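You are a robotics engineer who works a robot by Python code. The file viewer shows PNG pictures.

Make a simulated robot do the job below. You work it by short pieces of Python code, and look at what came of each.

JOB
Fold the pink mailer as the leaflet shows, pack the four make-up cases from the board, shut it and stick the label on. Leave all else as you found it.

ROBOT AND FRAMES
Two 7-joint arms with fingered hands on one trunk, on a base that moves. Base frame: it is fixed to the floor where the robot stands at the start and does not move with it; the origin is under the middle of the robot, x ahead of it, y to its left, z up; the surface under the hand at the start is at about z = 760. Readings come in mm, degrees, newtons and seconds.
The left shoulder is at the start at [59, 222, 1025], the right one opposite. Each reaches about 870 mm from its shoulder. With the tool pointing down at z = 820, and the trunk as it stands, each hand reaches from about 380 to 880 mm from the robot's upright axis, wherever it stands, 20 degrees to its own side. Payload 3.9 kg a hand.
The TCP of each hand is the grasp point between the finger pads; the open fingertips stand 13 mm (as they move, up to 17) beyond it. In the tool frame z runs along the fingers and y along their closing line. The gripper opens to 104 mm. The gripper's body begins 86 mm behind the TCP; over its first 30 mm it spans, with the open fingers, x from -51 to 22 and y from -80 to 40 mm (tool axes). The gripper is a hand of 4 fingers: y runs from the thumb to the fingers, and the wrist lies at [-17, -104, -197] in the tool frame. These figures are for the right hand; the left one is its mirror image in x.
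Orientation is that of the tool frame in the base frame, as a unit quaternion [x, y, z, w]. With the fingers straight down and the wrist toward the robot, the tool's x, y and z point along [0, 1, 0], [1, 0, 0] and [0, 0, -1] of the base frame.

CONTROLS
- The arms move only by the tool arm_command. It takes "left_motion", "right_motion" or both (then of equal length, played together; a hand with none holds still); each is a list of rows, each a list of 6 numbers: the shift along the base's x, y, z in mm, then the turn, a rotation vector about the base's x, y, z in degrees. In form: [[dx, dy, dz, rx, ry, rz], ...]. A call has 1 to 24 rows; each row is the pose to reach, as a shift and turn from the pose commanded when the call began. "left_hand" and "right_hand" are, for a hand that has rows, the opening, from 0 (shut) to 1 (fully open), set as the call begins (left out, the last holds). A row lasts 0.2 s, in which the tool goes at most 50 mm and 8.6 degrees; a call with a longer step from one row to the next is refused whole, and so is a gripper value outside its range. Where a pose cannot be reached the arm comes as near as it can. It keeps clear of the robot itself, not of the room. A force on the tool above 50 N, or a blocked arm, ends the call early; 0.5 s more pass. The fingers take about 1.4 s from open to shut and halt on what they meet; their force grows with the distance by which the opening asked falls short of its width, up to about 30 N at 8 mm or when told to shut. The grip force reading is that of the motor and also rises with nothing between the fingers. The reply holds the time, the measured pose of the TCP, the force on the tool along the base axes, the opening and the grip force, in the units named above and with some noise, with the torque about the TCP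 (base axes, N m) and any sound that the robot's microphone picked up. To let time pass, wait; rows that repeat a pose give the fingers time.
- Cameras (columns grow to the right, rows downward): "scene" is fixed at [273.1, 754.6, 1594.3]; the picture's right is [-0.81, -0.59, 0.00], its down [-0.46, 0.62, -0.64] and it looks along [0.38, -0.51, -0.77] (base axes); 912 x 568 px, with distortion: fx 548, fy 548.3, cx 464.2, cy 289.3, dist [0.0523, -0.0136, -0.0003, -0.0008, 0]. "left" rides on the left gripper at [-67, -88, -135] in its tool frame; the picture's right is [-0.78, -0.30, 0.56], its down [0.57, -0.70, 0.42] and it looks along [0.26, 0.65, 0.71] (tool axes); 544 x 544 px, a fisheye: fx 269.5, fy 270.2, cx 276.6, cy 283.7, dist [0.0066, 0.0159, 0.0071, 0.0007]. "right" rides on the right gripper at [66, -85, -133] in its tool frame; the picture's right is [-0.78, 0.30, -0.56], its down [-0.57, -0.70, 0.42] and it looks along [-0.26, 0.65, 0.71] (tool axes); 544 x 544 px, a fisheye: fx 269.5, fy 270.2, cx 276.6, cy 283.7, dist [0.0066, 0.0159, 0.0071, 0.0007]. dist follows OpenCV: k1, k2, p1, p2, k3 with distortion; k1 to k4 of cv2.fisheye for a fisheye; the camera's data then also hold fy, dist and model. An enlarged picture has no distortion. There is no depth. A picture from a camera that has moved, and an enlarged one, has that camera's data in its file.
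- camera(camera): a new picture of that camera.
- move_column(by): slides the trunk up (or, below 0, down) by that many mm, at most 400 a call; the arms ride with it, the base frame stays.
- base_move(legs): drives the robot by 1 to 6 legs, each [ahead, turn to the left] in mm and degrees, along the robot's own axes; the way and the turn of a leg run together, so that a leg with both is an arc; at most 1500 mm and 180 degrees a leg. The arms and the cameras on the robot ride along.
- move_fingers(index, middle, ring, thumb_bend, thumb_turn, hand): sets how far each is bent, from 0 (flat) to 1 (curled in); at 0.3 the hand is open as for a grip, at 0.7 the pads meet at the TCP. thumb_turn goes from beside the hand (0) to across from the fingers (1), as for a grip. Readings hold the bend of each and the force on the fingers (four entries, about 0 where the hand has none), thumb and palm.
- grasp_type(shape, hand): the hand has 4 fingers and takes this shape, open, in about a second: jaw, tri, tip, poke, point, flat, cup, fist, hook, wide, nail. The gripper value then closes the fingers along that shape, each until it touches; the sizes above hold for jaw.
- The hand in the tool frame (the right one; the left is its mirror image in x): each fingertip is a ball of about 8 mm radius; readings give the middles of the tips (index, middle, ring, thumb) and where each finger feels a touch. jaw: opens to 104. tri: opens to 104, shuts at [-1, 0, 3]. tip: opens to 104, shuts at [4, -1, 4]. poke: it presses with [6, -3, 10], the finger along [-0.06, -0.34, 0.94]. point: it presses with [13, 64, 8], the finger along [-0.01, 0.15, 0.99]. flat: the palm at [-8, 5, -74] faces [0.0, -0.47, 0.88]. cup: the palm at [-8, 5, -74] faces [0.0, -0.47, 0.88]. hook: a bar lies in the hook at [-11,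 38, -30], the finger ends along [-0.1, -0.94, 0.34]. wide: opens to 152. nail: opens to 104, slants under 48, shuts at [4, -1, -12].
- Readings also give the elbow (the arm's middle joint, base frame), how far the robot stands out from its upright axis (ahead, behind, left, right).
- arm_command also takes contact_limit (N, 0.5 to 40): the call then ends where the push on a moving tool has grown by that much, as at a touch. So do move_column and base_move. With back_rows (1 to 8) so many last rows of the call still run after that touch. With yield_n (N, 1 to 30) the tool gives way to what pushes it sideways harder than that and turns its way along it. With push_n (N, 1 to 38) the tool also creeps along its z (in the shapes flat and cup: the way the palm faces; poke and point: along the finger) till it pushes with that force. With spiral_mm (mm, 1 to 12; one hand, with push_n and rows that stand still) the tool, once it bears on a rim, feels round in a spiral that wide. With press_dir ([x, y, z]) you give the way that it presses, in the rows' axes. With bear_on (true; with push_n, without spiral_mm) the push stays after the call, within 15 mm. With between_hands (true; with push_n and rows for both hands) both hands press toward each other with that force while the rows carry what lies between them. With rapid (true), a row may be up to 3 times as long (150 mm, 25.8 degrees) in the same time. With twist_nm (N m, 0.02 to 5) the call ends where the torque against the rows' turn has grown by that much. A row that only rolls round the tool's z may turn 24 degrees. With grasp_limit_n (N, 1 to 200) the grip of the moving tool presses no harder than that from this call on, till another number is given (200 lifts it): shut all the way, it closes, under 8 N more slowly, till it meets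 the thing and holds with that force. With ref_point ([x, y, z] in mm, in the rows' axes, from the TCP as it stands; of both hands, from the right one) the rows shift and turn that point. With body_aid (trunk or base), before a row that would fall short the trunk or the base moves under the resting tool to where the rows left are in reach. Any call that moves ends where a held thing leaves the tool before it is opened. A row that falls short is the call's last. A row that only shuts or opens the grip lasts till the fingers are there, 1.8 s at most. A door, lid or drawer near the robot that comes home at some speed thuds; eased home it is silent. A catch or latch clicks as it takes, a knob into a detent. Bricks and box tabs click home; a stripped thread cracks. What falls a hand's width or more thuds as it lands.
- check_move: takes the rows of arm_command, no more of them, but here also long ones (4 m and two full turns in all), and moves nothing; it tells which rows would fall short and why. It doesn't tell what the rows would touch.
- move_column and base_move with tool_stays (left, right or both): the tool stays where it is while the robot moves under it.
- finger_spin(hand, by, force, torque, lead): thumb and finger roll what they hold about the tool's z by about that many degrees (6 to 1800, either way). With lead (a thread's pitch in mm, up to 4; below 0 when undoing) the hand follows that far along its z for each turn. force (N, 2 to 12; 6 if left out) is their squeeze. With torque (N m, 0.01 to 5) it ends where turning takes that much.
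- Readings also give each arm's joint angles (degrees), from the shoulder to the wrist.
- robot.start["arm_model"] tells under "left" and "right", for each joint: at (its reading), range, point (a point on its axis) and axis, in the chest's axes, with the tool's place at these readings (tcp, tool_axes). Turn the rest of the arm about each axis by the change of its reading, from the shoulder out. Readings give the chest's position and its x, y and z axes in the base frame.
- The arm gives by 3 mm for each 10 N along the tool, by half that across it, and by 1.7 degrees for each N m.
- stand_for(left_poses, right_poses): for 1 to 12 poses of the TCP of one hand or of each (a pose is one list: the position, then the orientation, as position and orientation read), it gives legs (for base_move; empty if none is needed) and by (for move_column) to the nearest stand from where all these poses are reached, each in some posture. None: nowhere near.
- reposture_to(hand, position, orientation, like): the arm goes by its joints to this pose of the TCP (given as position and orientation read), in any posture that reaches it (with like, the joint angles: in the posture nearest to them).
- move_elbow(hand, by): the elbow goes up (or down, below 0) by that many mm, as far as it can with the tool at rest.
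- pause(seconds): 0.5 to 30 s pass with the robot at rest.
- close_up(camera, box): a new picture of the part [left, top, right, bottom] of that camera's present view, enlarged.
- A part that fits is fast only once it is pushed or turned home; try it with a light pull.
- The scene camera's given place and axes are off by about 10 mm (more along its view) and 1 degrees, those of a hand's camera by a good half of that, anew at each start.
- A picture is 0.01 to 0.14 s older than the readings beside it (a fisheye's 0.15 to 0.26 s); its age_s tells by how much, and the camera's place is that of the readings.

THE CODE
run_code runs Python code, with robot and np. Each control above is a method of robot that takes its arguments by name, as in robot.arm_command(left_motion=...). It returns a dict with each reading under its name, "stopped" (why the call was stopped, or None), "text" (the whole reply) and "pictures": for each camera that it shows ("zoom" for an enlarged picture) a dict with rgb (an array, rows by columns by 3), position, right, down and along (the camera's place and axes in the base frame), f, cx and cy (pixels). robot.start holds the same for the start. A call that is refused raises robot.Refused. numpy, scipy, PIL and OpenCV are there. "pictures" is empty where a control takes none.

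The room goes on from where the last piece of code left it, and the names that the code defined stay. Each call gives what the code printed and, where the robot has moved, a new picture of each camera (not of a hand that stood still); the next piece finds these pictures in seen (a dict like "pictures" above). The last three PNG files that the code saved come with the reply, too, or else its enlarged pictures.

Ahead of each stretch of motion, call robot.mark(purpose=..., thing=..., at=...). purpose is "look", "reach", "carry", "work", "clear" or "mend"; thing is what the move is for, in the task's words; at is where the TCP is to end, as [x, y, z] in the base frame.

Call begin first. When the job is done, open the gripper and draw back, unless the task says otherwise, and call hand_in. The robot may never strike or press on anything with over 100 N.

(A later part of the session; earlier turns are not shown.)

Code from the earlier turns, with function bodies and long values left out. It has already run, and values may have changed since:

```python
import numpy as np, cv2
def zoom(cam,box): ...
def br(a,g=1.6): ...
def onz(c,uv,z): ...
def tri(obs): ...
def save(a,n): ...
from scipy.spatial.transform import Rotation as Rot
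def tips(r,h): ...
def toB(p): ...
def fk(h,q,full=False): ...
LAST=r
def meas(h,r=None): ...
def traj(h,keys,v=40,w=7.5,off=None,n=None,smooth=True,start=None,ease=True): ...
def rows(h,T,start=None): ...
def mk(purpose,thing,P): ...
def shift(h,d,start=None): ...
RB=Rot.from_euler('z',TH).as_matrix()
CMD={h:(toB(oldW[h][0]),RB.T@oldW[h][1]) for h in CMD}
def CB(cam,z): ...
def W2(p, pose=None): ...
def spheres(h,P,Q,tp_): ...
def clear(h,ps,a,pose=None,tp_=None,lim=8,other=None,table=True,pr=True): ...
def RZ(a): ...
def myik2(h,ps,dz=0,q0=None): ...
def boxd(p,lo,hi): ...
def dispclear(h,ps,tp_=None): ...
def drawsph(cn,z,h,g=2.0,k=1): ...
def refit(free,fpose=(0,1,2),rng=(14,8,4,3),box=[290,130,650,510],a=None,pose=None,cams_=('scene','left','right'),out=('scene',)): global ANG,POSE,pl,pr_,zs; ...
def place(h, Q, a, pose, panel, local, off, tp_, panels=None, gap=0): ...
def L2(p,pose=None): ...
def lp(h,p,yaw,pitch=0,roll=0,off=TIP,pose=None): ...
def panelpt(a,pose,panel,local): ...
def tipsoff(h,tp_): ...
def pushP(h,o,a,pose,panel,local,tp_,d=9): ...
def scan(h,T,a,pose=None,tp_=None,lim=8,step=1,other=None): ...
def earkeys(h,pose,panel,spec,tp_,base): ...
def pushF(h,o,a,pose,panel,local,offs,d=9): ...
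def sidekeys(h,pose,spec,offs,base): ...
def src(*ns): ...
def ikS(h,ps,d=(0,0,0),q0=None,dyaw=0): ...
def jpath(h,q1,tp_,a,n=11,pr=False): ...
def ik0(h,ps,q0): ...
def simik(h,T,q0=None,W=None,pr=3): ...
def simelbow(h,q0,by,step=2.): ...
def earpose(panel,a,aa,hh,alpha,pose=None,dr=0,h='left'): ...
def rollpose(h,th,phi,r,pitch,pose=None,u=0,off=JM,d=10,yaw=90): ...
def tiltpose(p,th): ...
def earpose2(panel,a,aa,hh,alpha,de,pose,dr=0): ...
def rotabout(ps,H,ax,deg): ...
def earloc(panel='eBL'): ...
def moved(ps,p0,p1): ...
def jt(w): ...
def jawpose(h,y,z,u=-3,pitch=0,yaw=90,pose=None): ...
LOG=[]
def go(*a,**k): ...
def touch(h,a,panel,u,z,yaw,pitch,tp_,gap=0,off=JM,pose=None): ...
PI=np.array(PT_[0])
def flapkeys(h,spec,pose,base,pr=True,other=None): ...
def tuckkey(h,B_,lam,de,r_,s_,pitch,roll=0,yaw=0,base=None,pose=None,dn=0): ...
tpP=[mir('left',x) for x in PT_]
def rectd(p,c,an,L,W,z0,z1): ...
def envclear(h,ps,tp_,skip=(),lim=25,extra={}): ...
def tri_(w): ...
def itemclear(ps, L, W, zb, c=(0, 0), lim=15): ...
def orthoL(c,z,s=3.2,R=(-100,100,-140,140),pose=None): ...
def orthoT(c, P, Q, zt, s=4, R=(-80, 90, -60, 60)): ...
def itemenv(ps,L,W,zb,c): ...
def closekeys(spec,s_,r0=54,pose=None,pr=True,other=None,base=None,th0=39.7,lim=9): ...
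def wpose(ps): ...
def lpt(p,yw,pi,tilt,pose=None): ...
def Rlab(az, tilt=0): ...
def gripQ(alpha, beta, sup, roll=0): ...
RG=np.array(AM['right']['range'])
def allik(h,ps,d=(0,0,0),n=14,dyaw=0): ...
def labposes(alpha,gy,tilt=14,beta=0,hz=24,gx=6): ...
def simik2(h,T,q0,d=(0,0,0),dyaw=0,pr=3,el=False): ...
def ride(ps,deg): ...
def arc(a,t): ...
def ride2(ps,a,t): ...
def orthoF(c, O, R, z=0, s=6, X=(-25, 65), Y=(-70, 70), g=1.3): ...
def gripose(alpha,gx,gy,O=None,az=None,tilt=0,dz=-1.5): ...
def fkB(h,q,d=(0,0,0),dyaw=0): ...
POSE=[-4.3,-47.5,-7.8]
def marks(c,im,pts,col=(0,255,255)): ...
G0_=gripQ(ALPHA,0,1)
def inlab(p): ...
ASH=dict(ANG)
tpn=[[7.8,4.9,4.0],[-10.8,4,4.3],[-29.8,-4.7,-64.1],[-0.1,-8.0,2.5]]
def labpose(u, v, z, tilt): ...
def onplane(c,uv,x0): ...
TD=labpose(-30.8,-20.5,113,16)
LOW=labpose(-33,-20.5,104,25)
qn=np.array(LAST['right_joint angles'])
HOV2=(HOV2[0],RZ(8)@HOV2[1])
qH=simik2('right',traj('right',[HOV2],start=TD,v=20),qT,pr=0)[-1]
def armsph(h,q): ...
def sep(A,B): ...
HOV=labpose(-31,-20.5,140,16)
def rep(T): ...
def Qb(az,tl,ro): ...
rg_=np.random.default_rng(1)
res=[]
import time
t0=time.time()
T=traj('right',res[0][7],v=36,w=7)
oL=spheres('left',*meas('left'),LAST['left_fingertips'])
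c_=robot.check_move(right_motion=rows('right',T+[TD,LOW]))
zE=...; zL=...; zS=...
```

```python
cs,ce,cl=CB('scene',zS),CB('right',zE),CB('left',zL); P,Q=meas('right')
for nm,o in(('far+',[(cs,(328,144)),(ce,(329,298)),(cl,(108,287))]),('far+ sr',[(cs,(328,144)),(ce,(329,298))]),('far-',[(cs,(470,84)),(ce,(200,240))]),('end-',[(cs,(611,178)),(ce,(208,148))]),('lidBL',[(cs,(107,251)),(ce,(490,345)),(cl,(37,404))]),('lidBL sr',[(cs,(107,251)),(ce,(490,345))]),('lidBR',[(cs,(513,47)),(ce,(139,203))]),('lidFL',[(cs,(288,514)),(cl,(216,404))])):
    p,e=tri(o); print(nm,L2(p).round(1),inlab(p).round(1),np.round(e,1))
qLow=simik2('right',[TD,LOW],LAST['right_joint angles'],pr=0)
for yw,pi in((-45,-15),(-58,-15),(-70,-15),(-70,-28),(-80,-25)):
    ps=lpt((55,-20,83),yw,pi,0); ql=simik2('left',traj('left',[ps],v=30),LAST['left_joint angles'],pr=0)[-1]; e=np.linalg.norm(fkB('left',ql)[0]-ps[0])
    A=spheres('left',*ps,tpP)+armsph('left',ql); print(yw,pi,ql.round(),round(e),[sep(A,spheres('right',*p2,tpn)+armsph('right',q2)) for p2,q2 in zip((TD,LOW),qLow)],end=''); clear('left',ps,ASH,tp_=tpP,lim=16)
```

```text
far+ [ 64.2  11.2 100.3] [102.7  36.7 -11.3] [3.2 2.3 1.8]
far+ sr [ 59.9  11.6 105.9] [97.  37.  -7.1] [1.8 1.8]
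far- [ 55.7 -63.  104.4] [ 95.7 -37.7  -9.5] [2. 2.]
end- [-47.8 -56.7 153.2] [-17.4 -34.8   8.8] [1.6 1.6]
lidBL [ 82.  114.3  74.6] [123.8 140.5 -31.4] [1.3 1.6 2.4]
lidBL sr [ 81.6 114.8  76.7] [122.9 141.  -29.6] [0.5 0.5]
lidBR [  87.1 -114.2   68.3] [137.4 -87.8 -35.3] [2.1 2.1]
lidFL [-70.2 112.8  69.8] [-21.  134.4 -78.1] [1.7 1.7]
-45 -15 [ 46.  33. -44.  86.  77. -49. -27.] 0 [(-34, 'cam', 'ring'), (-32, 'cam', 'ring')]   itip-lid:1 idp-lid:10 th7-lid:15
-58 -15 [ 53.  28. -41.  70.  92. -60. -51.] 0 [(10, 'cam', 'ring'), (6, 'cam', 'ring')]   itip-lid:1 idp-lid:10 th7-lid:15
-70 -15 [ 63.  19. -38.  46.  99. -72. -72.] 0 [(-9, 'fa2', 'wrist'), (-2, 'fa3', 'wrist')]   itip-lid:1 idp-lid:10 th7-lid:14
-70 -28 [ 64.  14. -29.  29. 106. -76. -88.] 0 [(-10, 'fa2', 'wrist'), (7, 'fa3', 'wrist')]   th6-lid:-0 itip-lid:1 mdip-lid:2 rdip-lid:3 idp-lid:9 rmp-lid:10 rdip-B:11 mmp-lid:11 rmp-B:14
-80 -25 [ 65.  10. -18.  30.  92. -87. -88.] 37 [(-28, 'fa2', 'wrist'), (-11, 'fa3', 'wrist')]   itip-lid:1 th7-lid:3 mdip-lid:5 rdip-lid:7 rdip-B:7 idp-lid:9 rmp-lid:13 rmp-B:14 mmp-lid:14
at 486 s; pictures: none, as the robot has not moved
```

```python
for nm,uv,z in(('far+',(328,144),102),('far-',(470,84),102),('h1+',(410,194),138.5),('h1-',(555,125),138.5),('end+',(456,247),146),('end-',(611,178),146),('BL',(107,251),74),('BR',(513,47),74),('FL',(288,514),70)):
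    print(nm,L2(onz(cs,uv,z)).round(1))
RS=[spheres('right',*p2,tpn)+armsph('right',q2) for p2,q2 in zip((TD,LOW),qLow)]
out=[]
for yw in(-45,-52,-58,-64):
    for pi in(-12,-20):
        for ti in(0,8,16):
            ps=lpt((55,0,83),yw,pi,ti); ql=simik2('left',traj('left',[ps],v=30),LAST['left_joint angles'],pr=0)[-1]; e=np.linalg.norm(fkB('left',ql)[0]-ps[0])
            A=spheres('left',*ps,tpP)+armsph('left',ql); s=min(sep(A,B_) for B_ in RS); o=clear('left',ps,ASH,tp_=tpP,lim=30,pr=False); c=min(v[1] for k,v in o.items() if k[0][0]!='i')
            out.append((s,yw,pi,ti,ql.round().astype(int).tolist(),round(e),round(c)))
for o in sorted(out,reverse=True)[:10]: print(o)
```

```text
far+ [ 64.2   8.5 102. ]
far- [ 58.8 -66.4 102. ]
h1+ [ -0.3  10.1 138.5]
h1- [ -2.9 -64.  138.5]
end+ [-36.9  13.  146. ]
end- [-42.5 -62.3 146. ]
BL [ 83.9 113.8  74. ]
BR [  84.8 -113.2   74. ]
FL [-68.9 113.9  70. ]
((32, 'fa4', 'wrist'), -58, -20, 0, [51, 28, -37, 66, 96, -60, -59], 0, 9)
((23, 'fa3', 'wrist'), -64, -20, 0, [56, 24, -35, 54, 100, -67, -69], 0, 9)
((21, 'fa3', 'wrist'), -58, -20, 8, [56, 26, -38, 60, 97, -66, -54], 0, 14)
((17, 'fa3', 'wrist'), -58, -12, 0, [55, 29, -41, 68, 91, -63, -51], 0, 18)
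((17, 'cam', 'ring'), -52, -20, 0, [47, 31, -38, 76, 91, -54, -49], 0, 9)
((14, 'cam', 'wrist'), -52, -20, 16, [57, 27, -41, 63, 94, -66, -40], 0, 17)
((14, 'cam', 'ring'), -52, -20, 8, [52, 30, -40, 70, 92, -60, -44], 0, 15)
((9, 'fa3', 'wrist'), -64, -12, 0, [59, 25, -40, 57, 95, -68, -61], 0, 18)
((8, 'fa3', 'wrist'), -58, -20, 16, [62, 22, -39, 50, 98, -72, -52], 0, 15)
((7, 'fa2', 'wrist'), -64, -20, 8, [62, 20, -36, 44, 101, -73, -66], 0, 12)
at 486 s; pictures: none, as the robot has not moved
```

```python
def labpose(u,v,z,tilt,dy=0.8):
    Q=Rlab(POSE[2]+dy,tilt)@G0_; return (W2((u,v,z))-Q@np.array([0,0,3.]),Q)
TD=labpose(-30.5,-18.7,112.5,16)
LH=lpt((54,8,108),-58,-19,0)
TL=traj('left',[lpt((38,85,128),-52,-21,0),LH],v=22,w=5,off=PI); n=len(TL); TR=traj('right',[TD],n=n)
qR=simik2('right',TR,LAST['right_joint angles'],pr=0); qL=simik2('left',TL,LAST['left_joint angles'],pr=0)
print([sep(spheres('left',*a,tpP)+armsph('left',ql),spheres('right',*b,tpn)+armsph('right',qr))[0] for a,b,ql,qr in zip(TL,TR,qL,qR)])
mk('carry','label',TD[0])
r=go(left=TL,right=TR); print(r['right_fingertips'],r.get('right_touch'))
zE=zoom('right',[150,230,380,460]); save(br(zE['rgb']),'a.png'); zS=zoom('scene',[450,255,590,375]); save(br(zS['rgb']),'b.png'); zL=zoom('left',[220,170,400,350]); save(br(zL['rgb']),'c.png')
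```

```text
[104, 96, 88, 82, 76, 67, 57, 48, 40, 37]
left tcpB [36.3 12.3 87.3] idx [ 49.1 -47.2 107.6] F [ 0.4 -0.3  0.4] w 95.9 ff [0.1, 0.0, 0.0, 0.0, 0.0, 0.0] q [52, 29, -35, 69, 95, -63, -55]
right tcpB [-39.  -60.6 113. ] idx [-40.6 -69.2 108.1] F [ 0.1 -0.5  0.2] w 0.0 ff [5.1, 3.8, 0.0, 0.0, 8.9, 0.0] q [96, 21, -104, 94, 72, -89, -44]
t 488.0 stopped None chest [-92.0, 331.0, 1136.5] ["left joints allow a turn about the tool's z of: [30.0, -20.0]", "right joints allow a turn about the tool's z of: [200.0, -20.0]"]
[[7.8, 4.9, 4.0], [-10.8, 3.4, 4.3], [-30.1, -4.5, -64.8], [0.1, -7.6, 3.1]] [[7.5, -0.9, 4.2], [-11.2, -2.4, 3.6], None, [0.1, -1.4, 3.2]]
at 488 s; pictures: scene, right, left, a.png, b.png, c.png
```

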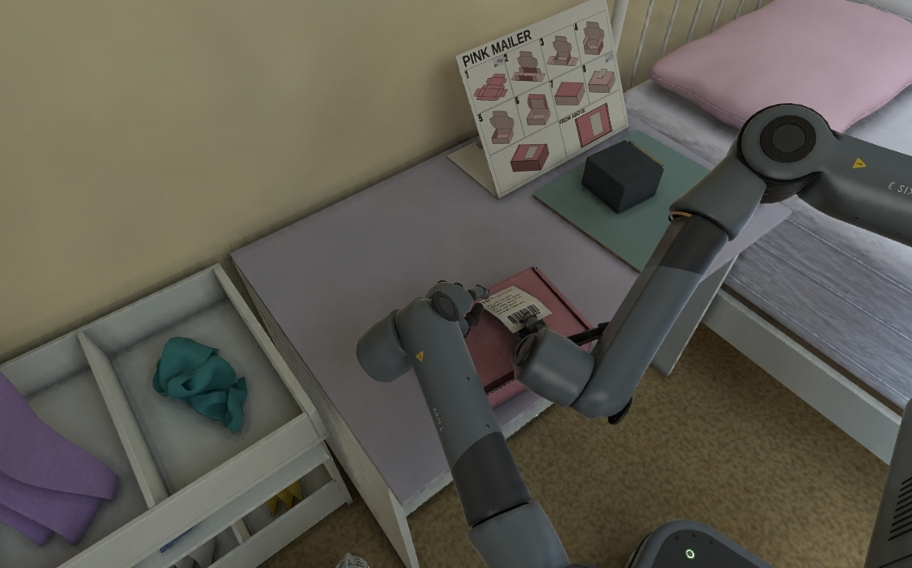

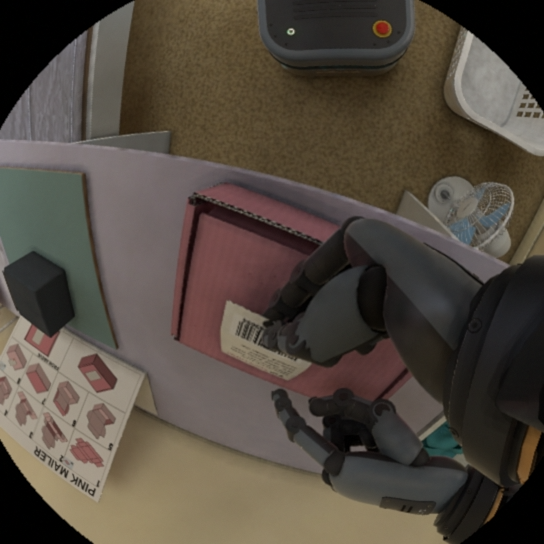

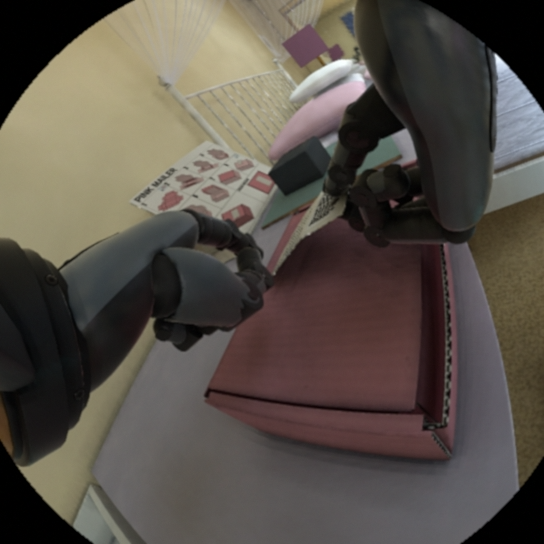

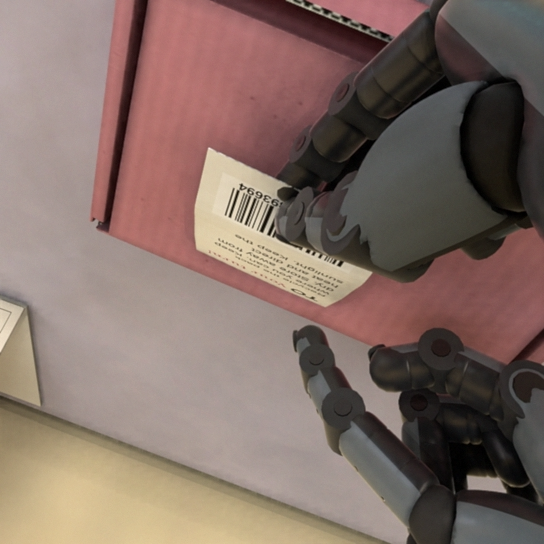

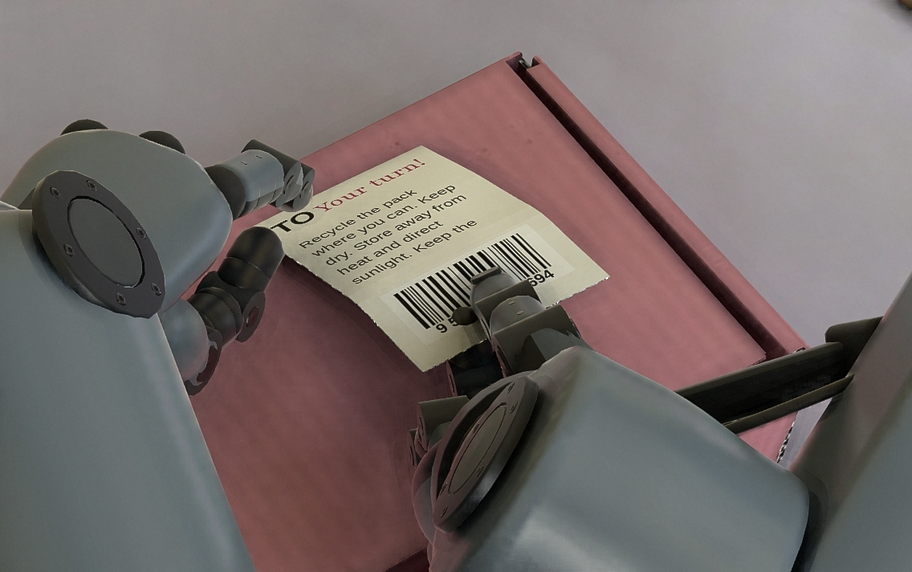

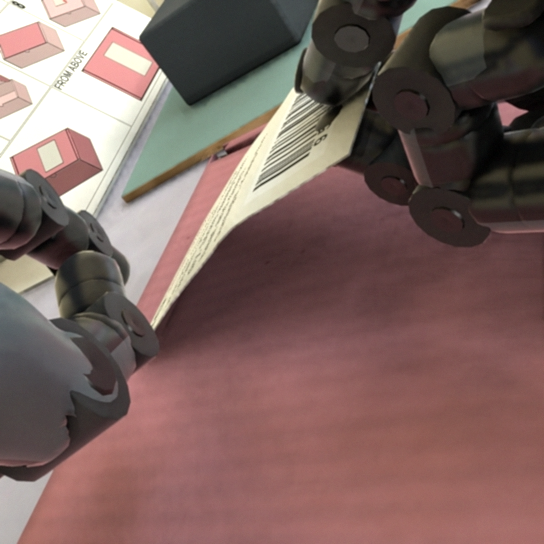

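```python
cs,ce,cl=CB('scene',zS),CB('right',zE),CB('left',zL)
save(orthoL(cs,74,s=4,R=(-70,100,-130,60)),'a.png'); save(orthoL(ce,74,s=3,R=(-70,110,-135,135)),'b.png')
for nm,uv,z in(('far-',(421,146),74),('BR',(505,60),74),('end+',(421,372),118.5),('end-',(610,278),118.5)): print(nm,L2(onz(cs,uv,z)).round(1))
for nm,uv,z in(('far-',(195,249),74),('far+',(326,307),74),('BR',(108,234),74),('BL',(509,364),74)): print('R',nm,L2(onz(ce,uv,z)).round(1))
print(L2(toB(tips(LAST,'left'))[0]))
```

```text
far- [ 67.8 -62.2  74. ]
BR [  85.1 -113.2   74. ]
end+ [-37.4  15.3 118.5]
end- [-40.  -59.6 118.5]
R far- [ 68.6 -57.7  74. ]
R far+ [70.5 19.9 74. ]
R BR [  85.8 -107.3   74. ]
R BL [ 55.4 117.8  74. ]
[ 52.8   7.6 107.6]
at 488 s; pictures: a.png, b.png
```

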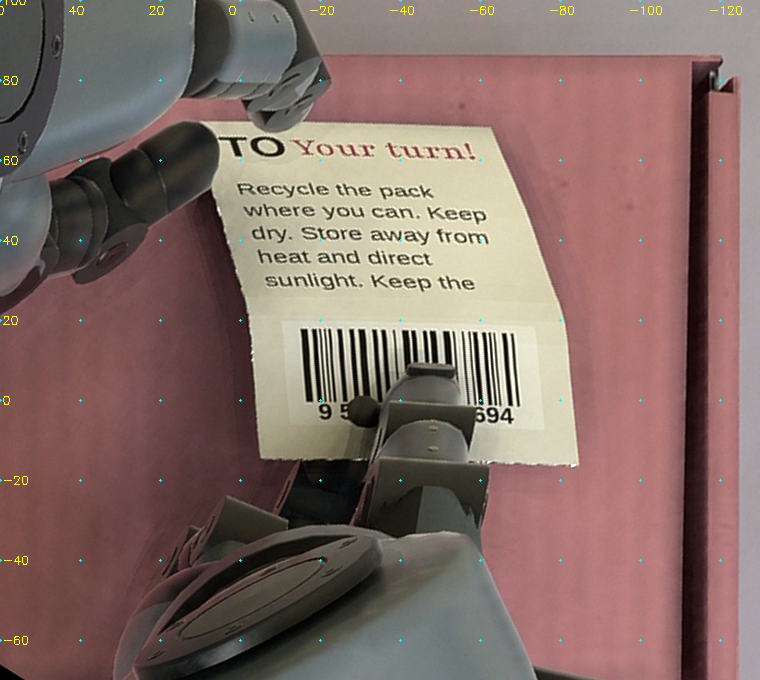

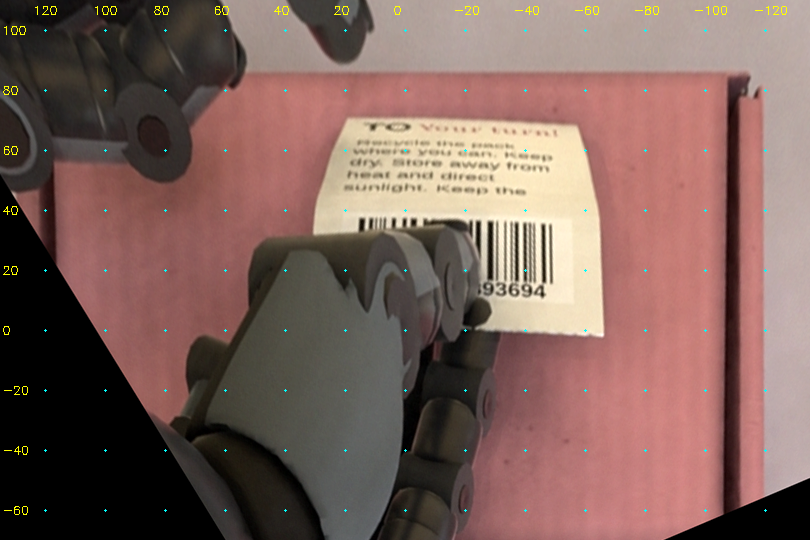

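```python
LOW=labpose(-39.5,-16.5,107,22,dy=1.8); o=clear('right',LOW,ASH,tp_=tpn,lim=14)
TR=traj('right',[labpose(-37,-16.8,112,18,dy=1.7),LOW],v=4,w=2); print(len(TR))
r=go(right=TR); print(r['right_fingertips'],r.get('right_touch'))
zE=zoom('right',[150,230,380,460]); zS=zoom('scene',[450,255,590,375]); zL=zoom('left',[220,170,400,350]); save(br(zL['rgb']),'c.png')
cs,ce,cl=CB('scene',zS),CB('right',zE),CB('left',zL)
save(orthoL(cs,74,s=4,R=(-70,100,-130,60)),'a.png'); save(orthoL(ce,74,s=3,R=(-70,110,-135,135)),'b.png')
```

```text
mpip-F:7 mdip-lid:11 mmp-F:11 mmp-lid:11 mmp-T:12 rpip-F:14
5
left tcpB [36.5 12.6 87.4] idx [ 49.2 -46.9 107.7] F [ 0.3 -0.  -0.1] w 95.9 ff [0.1, 0.1, 0.1, 0.0, 0.0, 0.1] q [52, 29, -35, 70, 95, -63, -55]
right tcpB [-46.9 -56.8 108.9] idx [-49.  -65.4 104.1] F [-0.4  0.4 -0.3] w 0.0 ff [5.1, 4.3, 0.0, 0.1, 9.5, 0.1] q [95, 22, -102, 94, 75, -88, -49]
t 489.4 stopped None chest [-91.9, 331.0, 1136.5] ["right joints allow a turn about the tool's z of: [200.0, -20.0]"]
[[7.8, 4.9, 4.0], [-10.8, 3.4, 4.3], [-30.1, -4.5, -64.8], [0.1, -7.6, 3.1]] [[8.0, -0.7, 3.9], [-11.0, -1.5, 2.5], None, [-0.1, -2.1, 3.4]]
at 489 s; pictures: scene, right, c.png, a.png, b.png
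```

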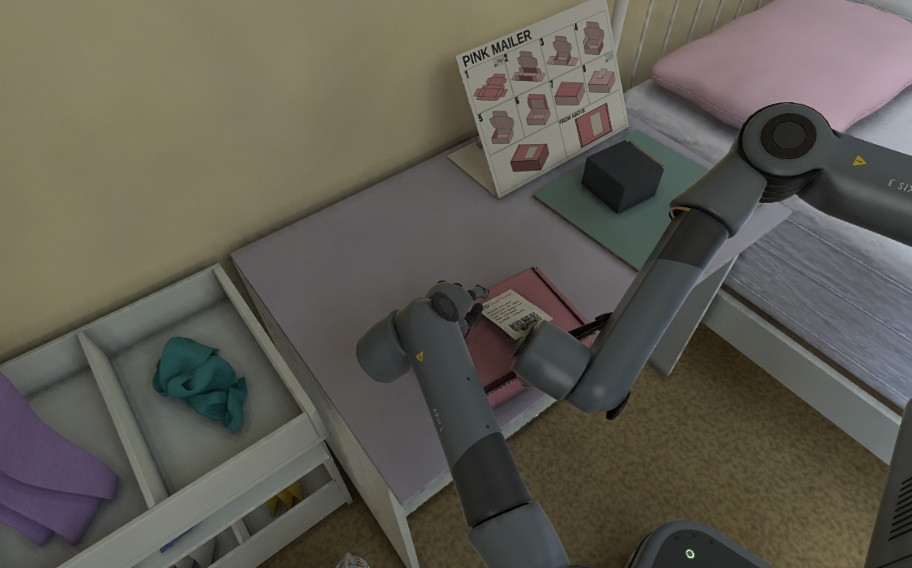

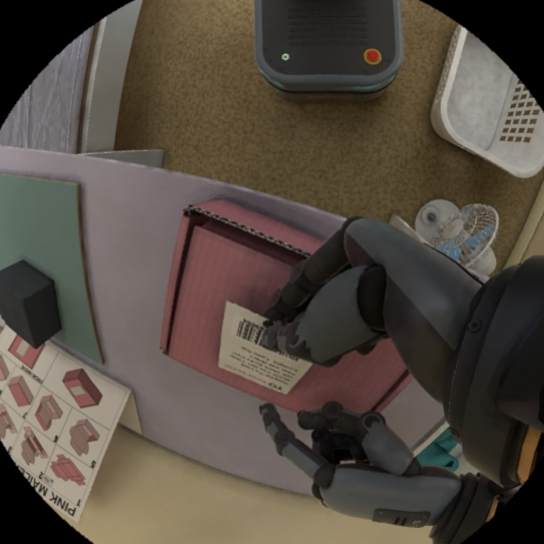

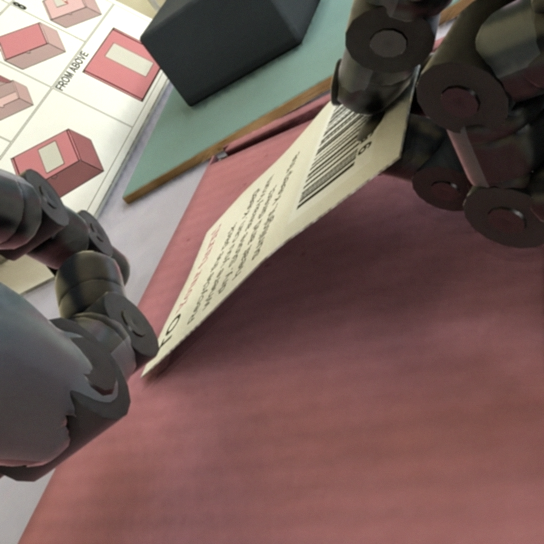

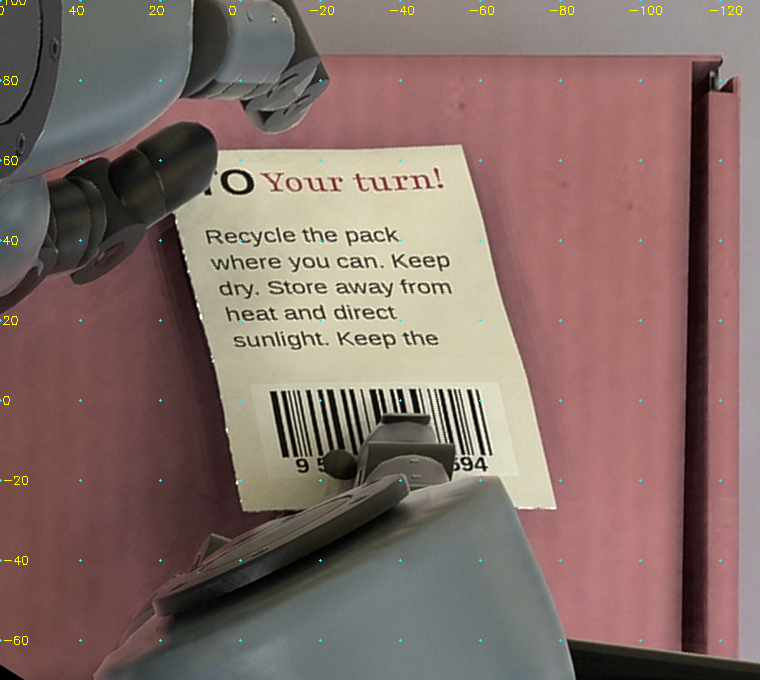

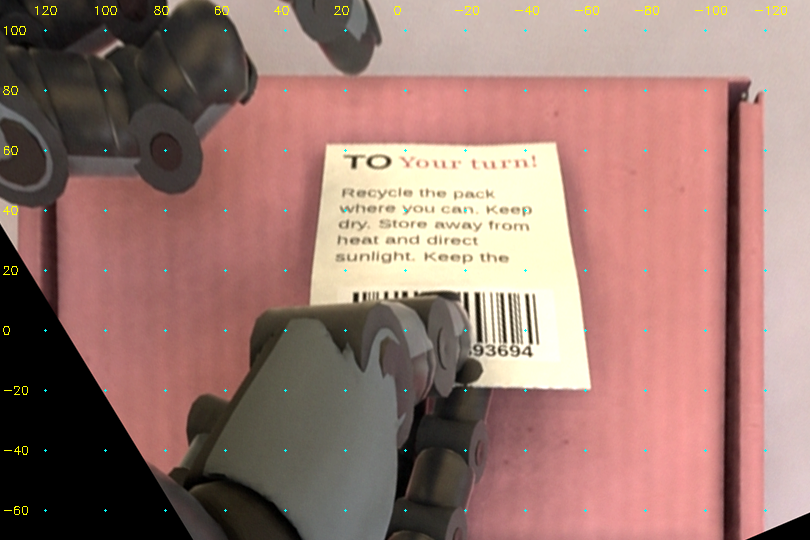

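```python
LOW=labpose(-40,-18.6,107,22,dy=1.2)
LP=lpt((54,-3,89),-58,-18,0)
TL=traj('left',[LP],v=7,off=PI); n=len(TL); TR=traj('right',[LOW],n=3)
qL=simik2('left',TL,LAST['left_joint angles'],pr=0)[-1]; print(sep(spheres('left',*LP,tpP)+armsph('left',qL),spheres('right',*LOW,tpn)+armsph('right',np.array(LAST['right_joint angles']))))
mk('work','hold the label\'s far end on the lid',LP[0])
r=go(left=TL,right=TR)
if not r['stopped']:
    r=go(left=[shift('left',(0,0,-2))]+[shift('left',(0,0,-4))]*2,push_n=3,bear_on=True,press_dir=[0,0,-1]); print(r.get('left_touch'),L2(toB(tips(r,'left'))[0]))
zE=zoom('right',[150,230,380,460]); zS=zoom('scene',[450,255,590,375]); zL=zoom('left',[220,170,400,350]); save(br(zL['rgb']),'c.png')
cs,ce,cl=CB('scene',zS),CB('right',zE),CB('left',zL)
save(orthoL(cs,74,s=4,R=(-70,100,-130,60)),'a.png'); save(orthoL(ce,74,s=3,R=(-70,110,-135,135)),'b.png')
```

```text
(32, 'fa4', 'wrist')
left tcpB [35.3  2.6 69. ] idx [ 48.  -57.4  87.9] F [0.3 0.1 0. ] w 95.9 ff [0.0, 0.1, 0.0, 0.1, 0.1, 0.1] q [51, 28, -37, 69, 93, -61, -54]
right tcpB [-48.5 -60.2 108.2] idx [-50.7 -68.7 103.4] F [-0.3 -0.9  0.6] w 0.0 ff [5.1, 3.8, 0.0, 0.0, 9.1, 0.0] q [95, 23, -102, 94, 76, -89, -48]
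t 490.8 stopped None chest [-91.9, 331.0, 1136.5] ["left joints allow a turn about the tool's z of: [30.0, -20.0]", "right joints allow a turn about the tool's z of: [200.0, -10.0]"]
left tcpB [35.8  2.1 61.3] idx [ 48.7 -57.8  80.2] F [ 0.2  0.  -0.2] w 95.9 ff [0.3, 0.0, 0.1, 0.0, 0.0, 0.1] q [51, 27, -37, 68, 93, -61, -56]
right tcpB [-48.5 -60.2 108.2] idx [-50.7 -68.7 103.4] F [ 0.7 -0.8 -1.2] w 0.0 ff [5.3, 4.0, 0.0, 0.0, 9.0, 0.0] q [95, 23, -102, 94, 76, -89, -48]
t 491.7 stopped None chest [-92.0, 331.0, 1136.5] ["left joints allow a turn about the tool's z of: [30.0, -20.0]"]
[[-13.8, 60.0, 6.0], None, None, None] [53.9 -3.  80.2]
at 492 s; pictures: scene, left, c.png, a.png, b.png
```

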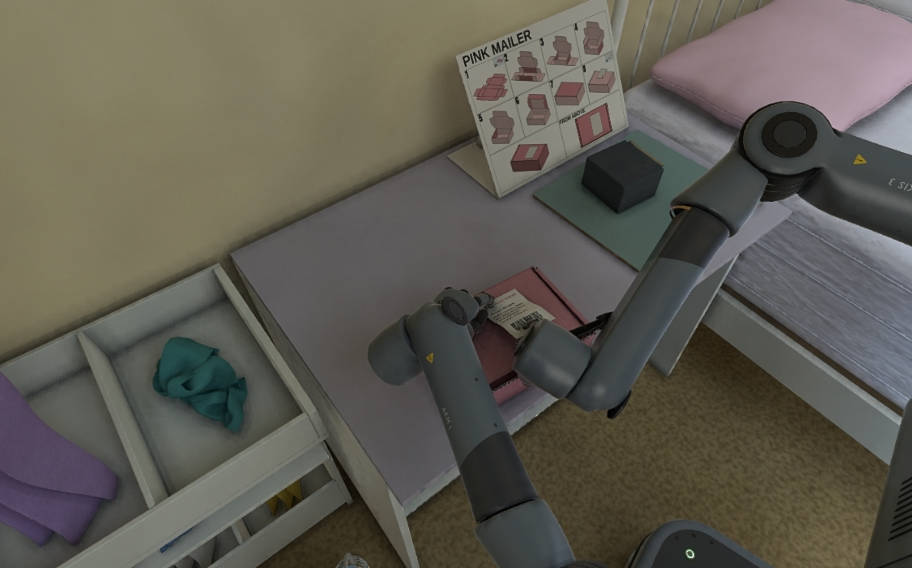

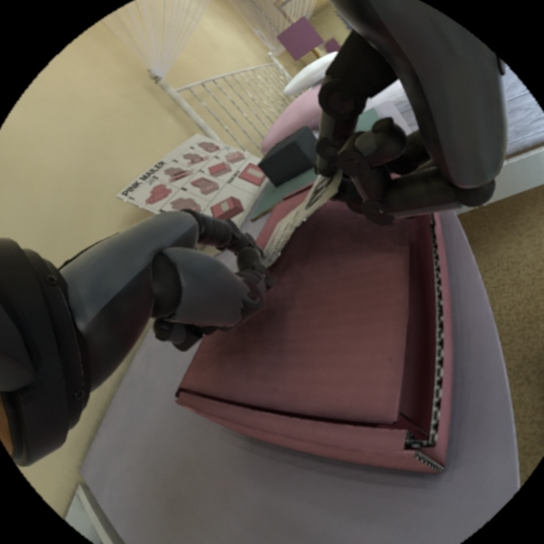

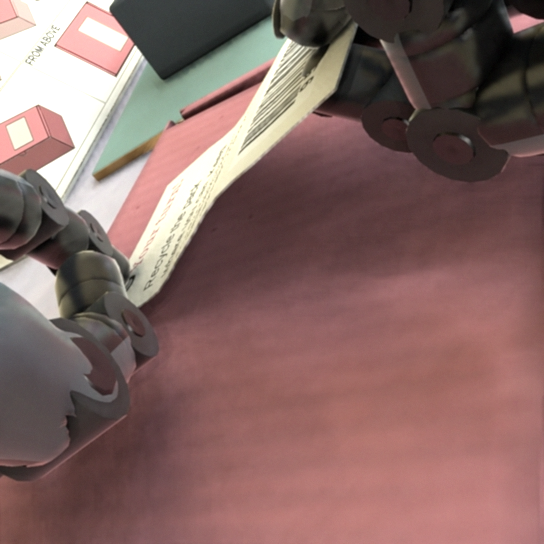

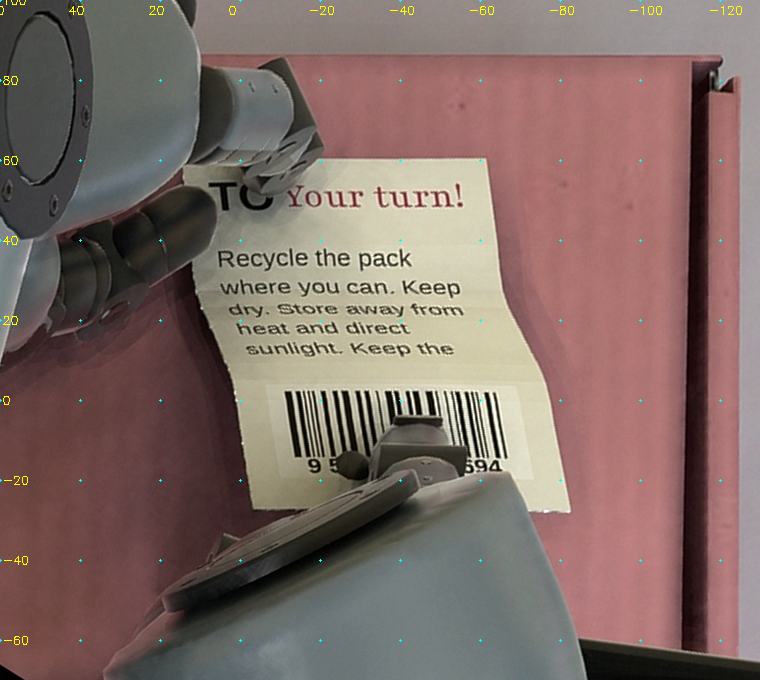

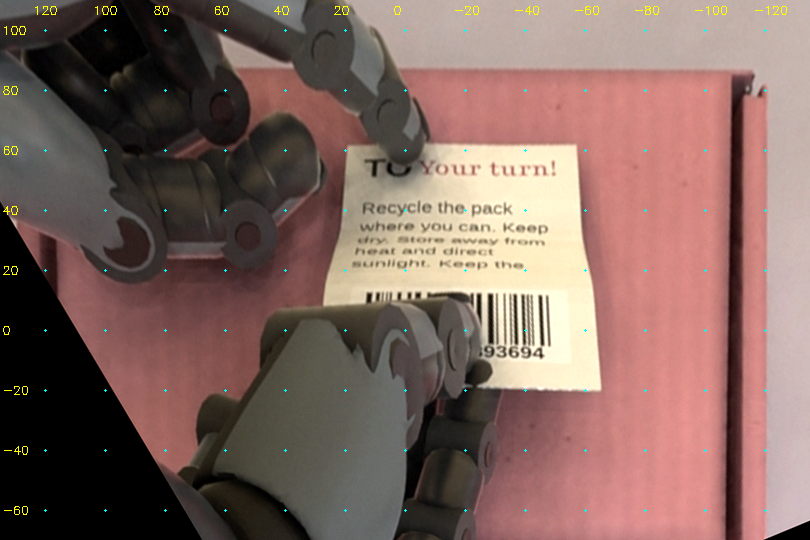

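```python
print([l for l in LAST['text'].split('\n') if 'press' in l or 'mean' in l])
r=go(left=[CMD['left']]*5,push_n=6,bear_on=True,press_dir=[0,0,-1]); print(r.get('left_touch'),L2(toB(tips(r,'left'))[0]),[l for l in LAST['text'].split('\n') if 'press' in l or 'mean' in l])
zE=zoom('right',[150,230,380,460]); zS=zoom('scene',[450,255,590,375]); zL=zoom('left',[220,170,400,350]); save(br(zL['rgb']),'c.png')
cs,ce,cl=CB('scene',zS),CB('right',zE),CB('left',zL)
save(orthoL(cs,74,s=4,R=(-70,100,-130,60)),'a.png')
```

```text
['left_still pressing with: 3']
left tcpB [35.8  2.2 58.1] idx [ 48.4 -58.4  79. ] F [-1.4  1.2  5.2] w 0.2 ff [4.9, 0.1, 0.0, 0.0, 0.1, 0.1] q [50, 27, -36, 67, 93, -61, -57]
right tcpB [-48.7 -60.2 108.3] idx [-50.9 -68.8 103.5] F [ 0.4  0.6 -0.3] w 0.0 ff [5.0, 4.4, 0.1, 0.0, 8.7, 0.0] q [95, 23, -102, 94, 76, -89, -48]
t 493.2 stopped None chest [-92.6, 331.0, 1136.5] ["left joints allow a turn about the tool's z of: [30.0, -20.0]"]
[[-12.6, 63.2, 3.6], None, None, None] [53.7 -3.6 79. ] ['left_mean force: [-0.38, 0.72, 3.62]', 'left_still pressing with: 6', 'right_mean force: [0.92, -0.01, -0.44]']
at 493 s; pictures: scene, left, c.png, a.png
```

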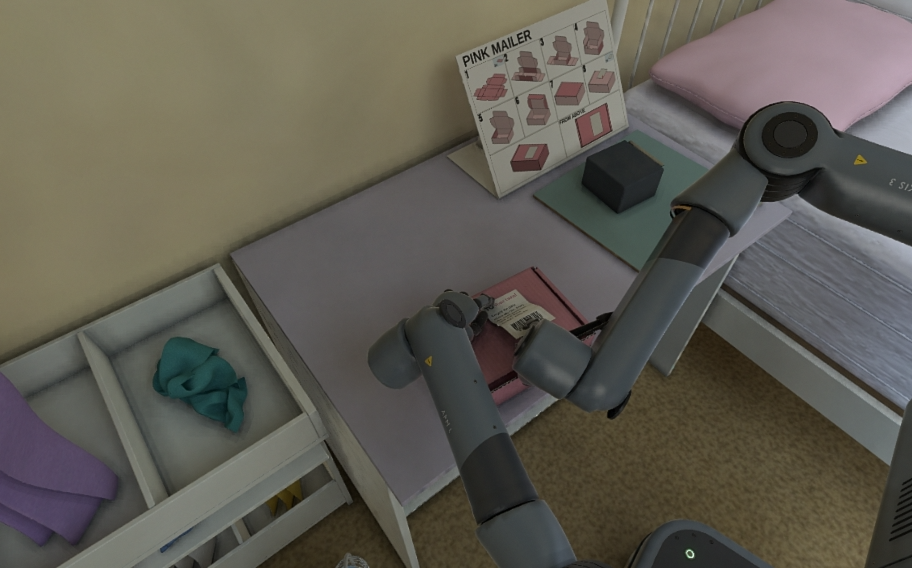

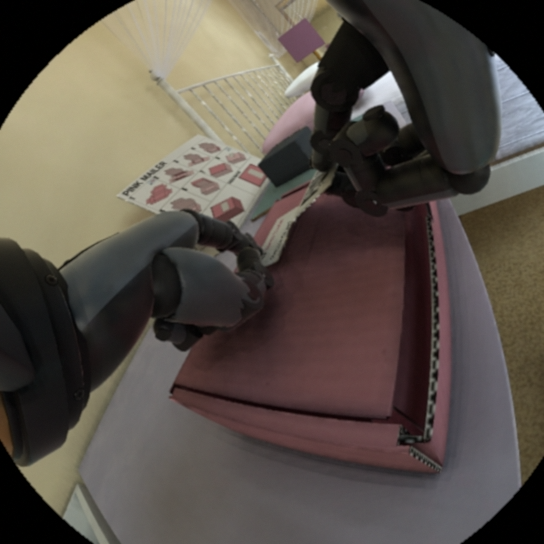

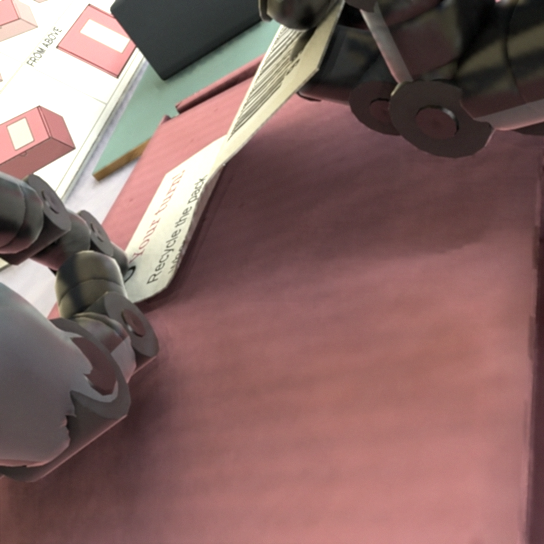

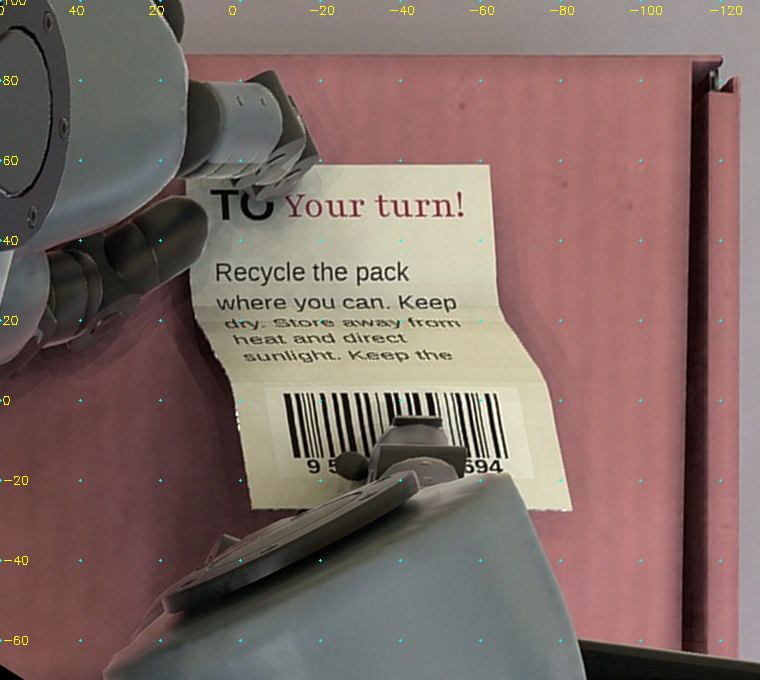

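```python
st=CMD['right']; ub=RZ(POSE[2])@[1,0,0]; vb=RZ(POSE[2])@[0,1,0]
K1=[(st[0]-26*ub+[0,0,2],st[1])]
K2=[(st[0]-70*ub-25*vb+[0,0,22],st[1]),(st[0]-95*ub-150*vb+[0,0,70],RZ(16)@st[1])]
T=[st]+traj('right',K1,v=8,ease=False); T+=traj('right',K2,v=28,start=T[-1]); print(len(T))
scan('right',T,ASH,tp_=tri_(0.14),lim=6); simik2('right',T,LAST['right_joint angles'],pr=4)
oL=spheres('left',*meas('left'),tpP)+armsph('left',np.array(LAST['left_joint angles'])); qs=simik2('right',T,LAST['right_joint angles'],pr=0); print([sep(oL,spheres('right',*p,tpn)+armsph('right',q))[0] for p,q in zip(T,qs)])
mk('clear','label',T[-1][0])
r=go(right=T,right_hand=0.14)
zE=zoom('right',[200,200,480,480]); zS=zoom('scene',[440,255,610,400]); zL=zoom('left',[220,150,440,370]); save(br(zL['rgb']),'c.png')
cs,ce,cl=CB('scene',zS),CB('right',zE),CB('left',zL)
save(orthoL(cs,72,s=3.6,R=(-90,100,-135,100)),'a.png'); save(br(zS['rgb']),'b.png')
```

```text
13
0 mdip-lid:0 mmp-F:1 mpip-F:1 mdip-T:3 mmp-lid:4
1 mmp-F:-1 mdip-lid:1 mdip-T:2 mdip-F:6 mpip-F:6
2 mdip-F:1 mmp-F:1 mdip-lid:3 mdip-T:4
3 mdip-F:-1
4 mdip-F:1
    3 [96, 22, -101, 97, 76, -90, -45] e0 elbow 
    7 [98, 28, -99, 114, 77, -94, -37] e0 elbow 
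    11 [102, 52, -103, 144, 69, -92, -41] e4 elbow 
    12 [102, 56, -104, 144, 67, -92, -43] e29 elbow 
[33, 34, 35, 36, 35, 39, 55, 77, 102, 134, 170, 209, 228]
OFF right 13.9 1.7
left tcpB [35.2  1.9 55.9] idx [ 48.4 -58.2  75.9] F [-0.1  1.2  6.3] w 95.7 ff [6.0, 0.0, 0.0, 0.0, 0.0, 0.1] q [50, 27, -36, 67, 93, -61, -57]
right tcpB [-163.2 -181.1  175.7] idx [-167.5 -190.6  161.7] F [-0.7  0.3  0.5] w 14.7 ff [0.4, 0.1, 0.0, 0.1, 0.0, 0.0] q [70, 49, -79, 144, 55, -115, -51]
t 498.5 stopped None chest [-92.9, 330.4, 1135.5] ['right hand out of reach, approached as far as the arm can: row 13 (row 13: joint 4, 6 at its end (1 is at the shoulder); short by 15.0 mm and 1.0 degrees)', "right joints allow a turn about the tool's z of: [0.0, -110.0]"]
at 499 s; pictures: scene, right, left, c.png, a.png, b.png
```

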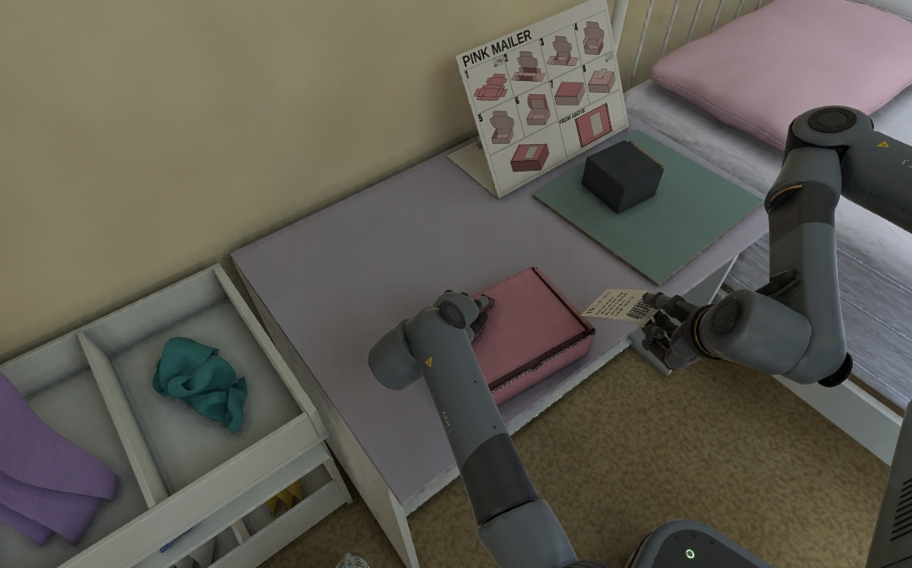

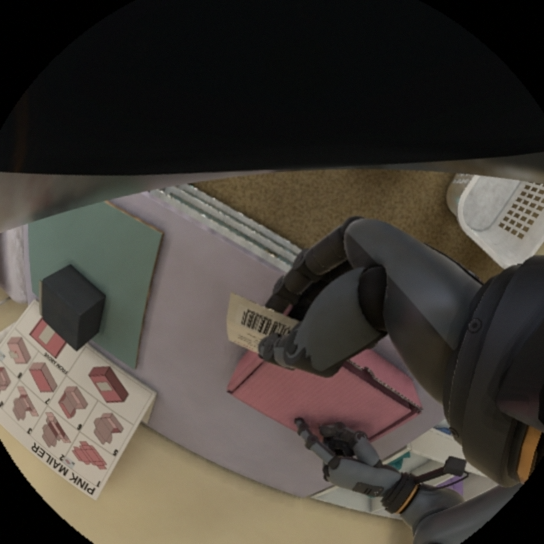

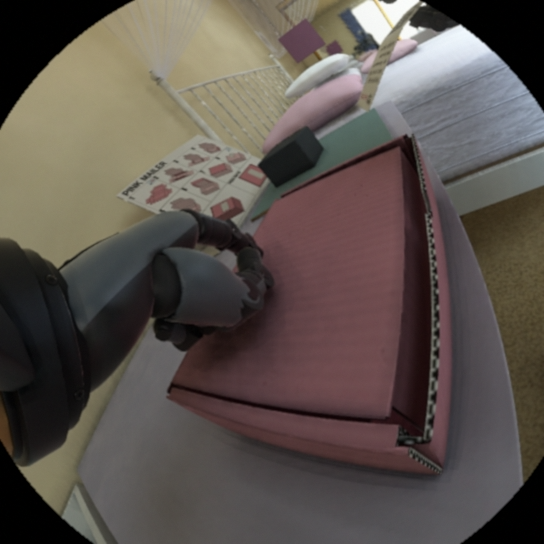

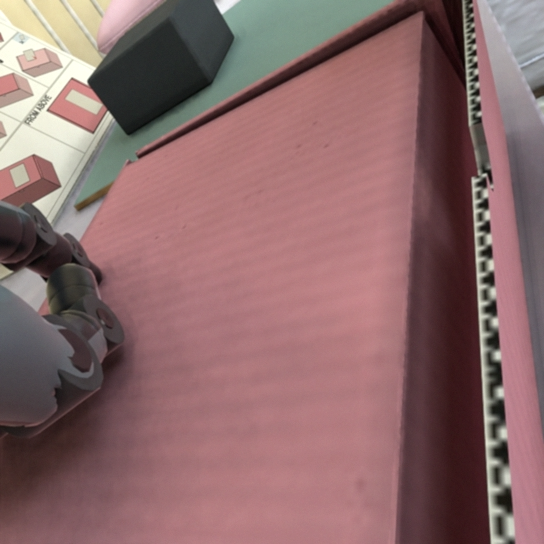

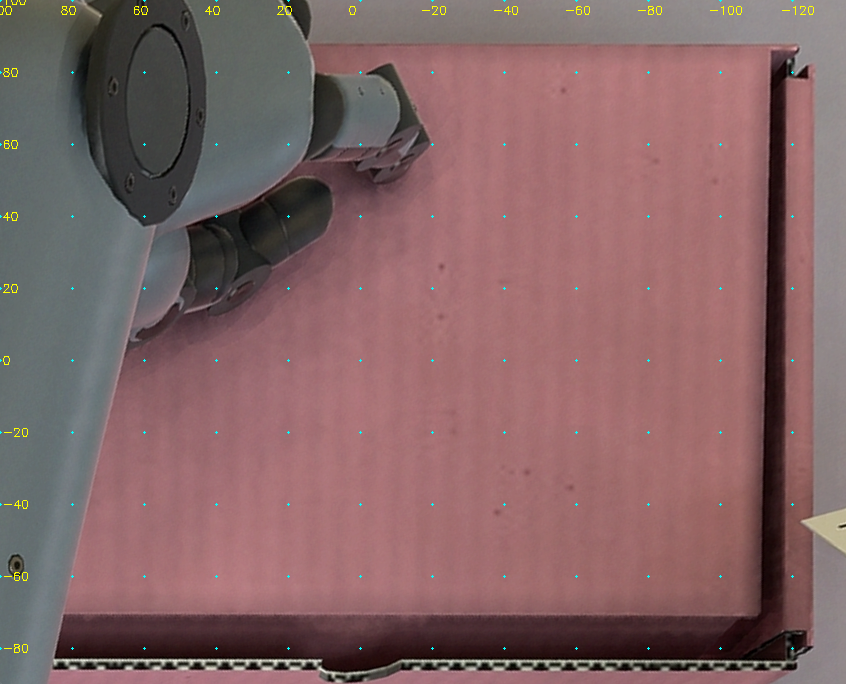

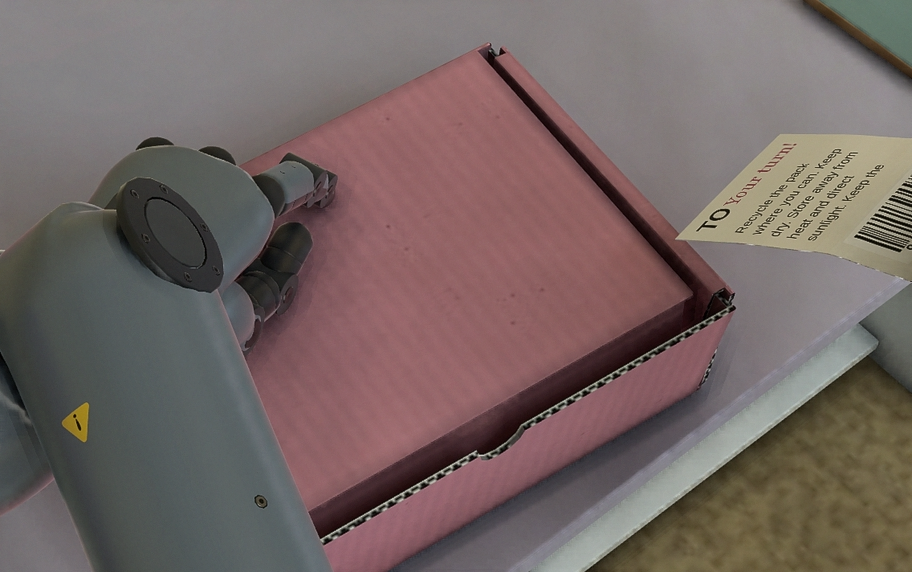

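```python
print(LOG[-1])
zE=zoom('right',[205,270,325,390]); save(br(zE['rgb']),'a.png'); zS=zoom('scene',[575,270,695,360]); save(br(zS['rgb']),'b.png'); zL=zoom('left',[345,0,475,120]); save(br(zL['rgb']),'c.png')
```

```text
time_s: 498.5
left_position: [570.1, 341.4, 818.3]
left_orientation: [0.983, 0.089, 0.014, 0.161]
left_contact_force: [0.2, 1.2, 6.3]
left_still pressing with: 6
left_ft_torque: [-0.37, -0.02, 0.01]
left_gripper_width: 95.7
left_finger_force: 0.1
left_shape: point
left_bend: [0.29, 1.0, 1.0, 1.0, 0.88]
left_finger forces: [6.0, 0.0, 0.0, 0.0, 0.0, 0.1]
left_fingertips: [[-12.9, 63.4, 0.2], [11.0, -7.7, -55.7], [29.8, -10.1, -60.7], [-18.4, 30.4, -26.8]]
left_touch: [[-12.5, 62.1, 3.9], -, -, -]
left_joint angles: [50.4, 26.7, -36.3, 66.9, 93.4, -60.9, -57.1]
left_elbow: [230.5, 630.6, 994.1]
right_position: [333.0, 212.4, 938.1]
right_orientation: [-0.463, 0.677, -0.515, 0.247]
right_contact_force: [-0.6, 0.5, 0.5]
right_ft_torque: [0.02, -0.01, 0.02]
right_gripper_width: 14.7
right_finger_force: 0.1
right_shape: tri
right_bend: [0.65, 0.64, 0.95, 0.65, 1.0]
right_finger forces: [0.4, 0.1, 0.0, 0.1, 0.0, 0.0]
right_fingertips: [[8.1, 15.1, 3.4], [-10.6, 14.8, 4.5], [-30.1, -7.3, -54.3], [0.1, -16.4, 3.2]]
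right_touch: [[8.0, 8.7, 3.1], -, -, -]
right_joint angles: [69.5, 49.3, -78.9, 143.5, 55.1, -115.1, -51.3]
right_elbow: [242.4, -34.4, 1102.5]
right hand out of reach, approached as far as the arm can: row 13 (row 13: joint 4, 6 at its end (1 is at the shoulder); short by 15.0 mm and 1.0 degrees)
right joints allow a turn about the tool's z of: [0.0, -110.0]
trunk travel left (down, up): [-586.0, 354.0]
robot x, y, heading: [-91.5, 333.8, 0.0]
stands out: [710.0, 243.0, 380.0, 433.0]
chest position: [-92.9, 330.4, 1135.5]
chest axes: [[1.0, 0.0018, 0.0007], [-0.0018, 1.0, -0.0002], [-0.0007, 0.0002, 1.0]]
at 499 s; pictures: a.png, b.png, c.png
```

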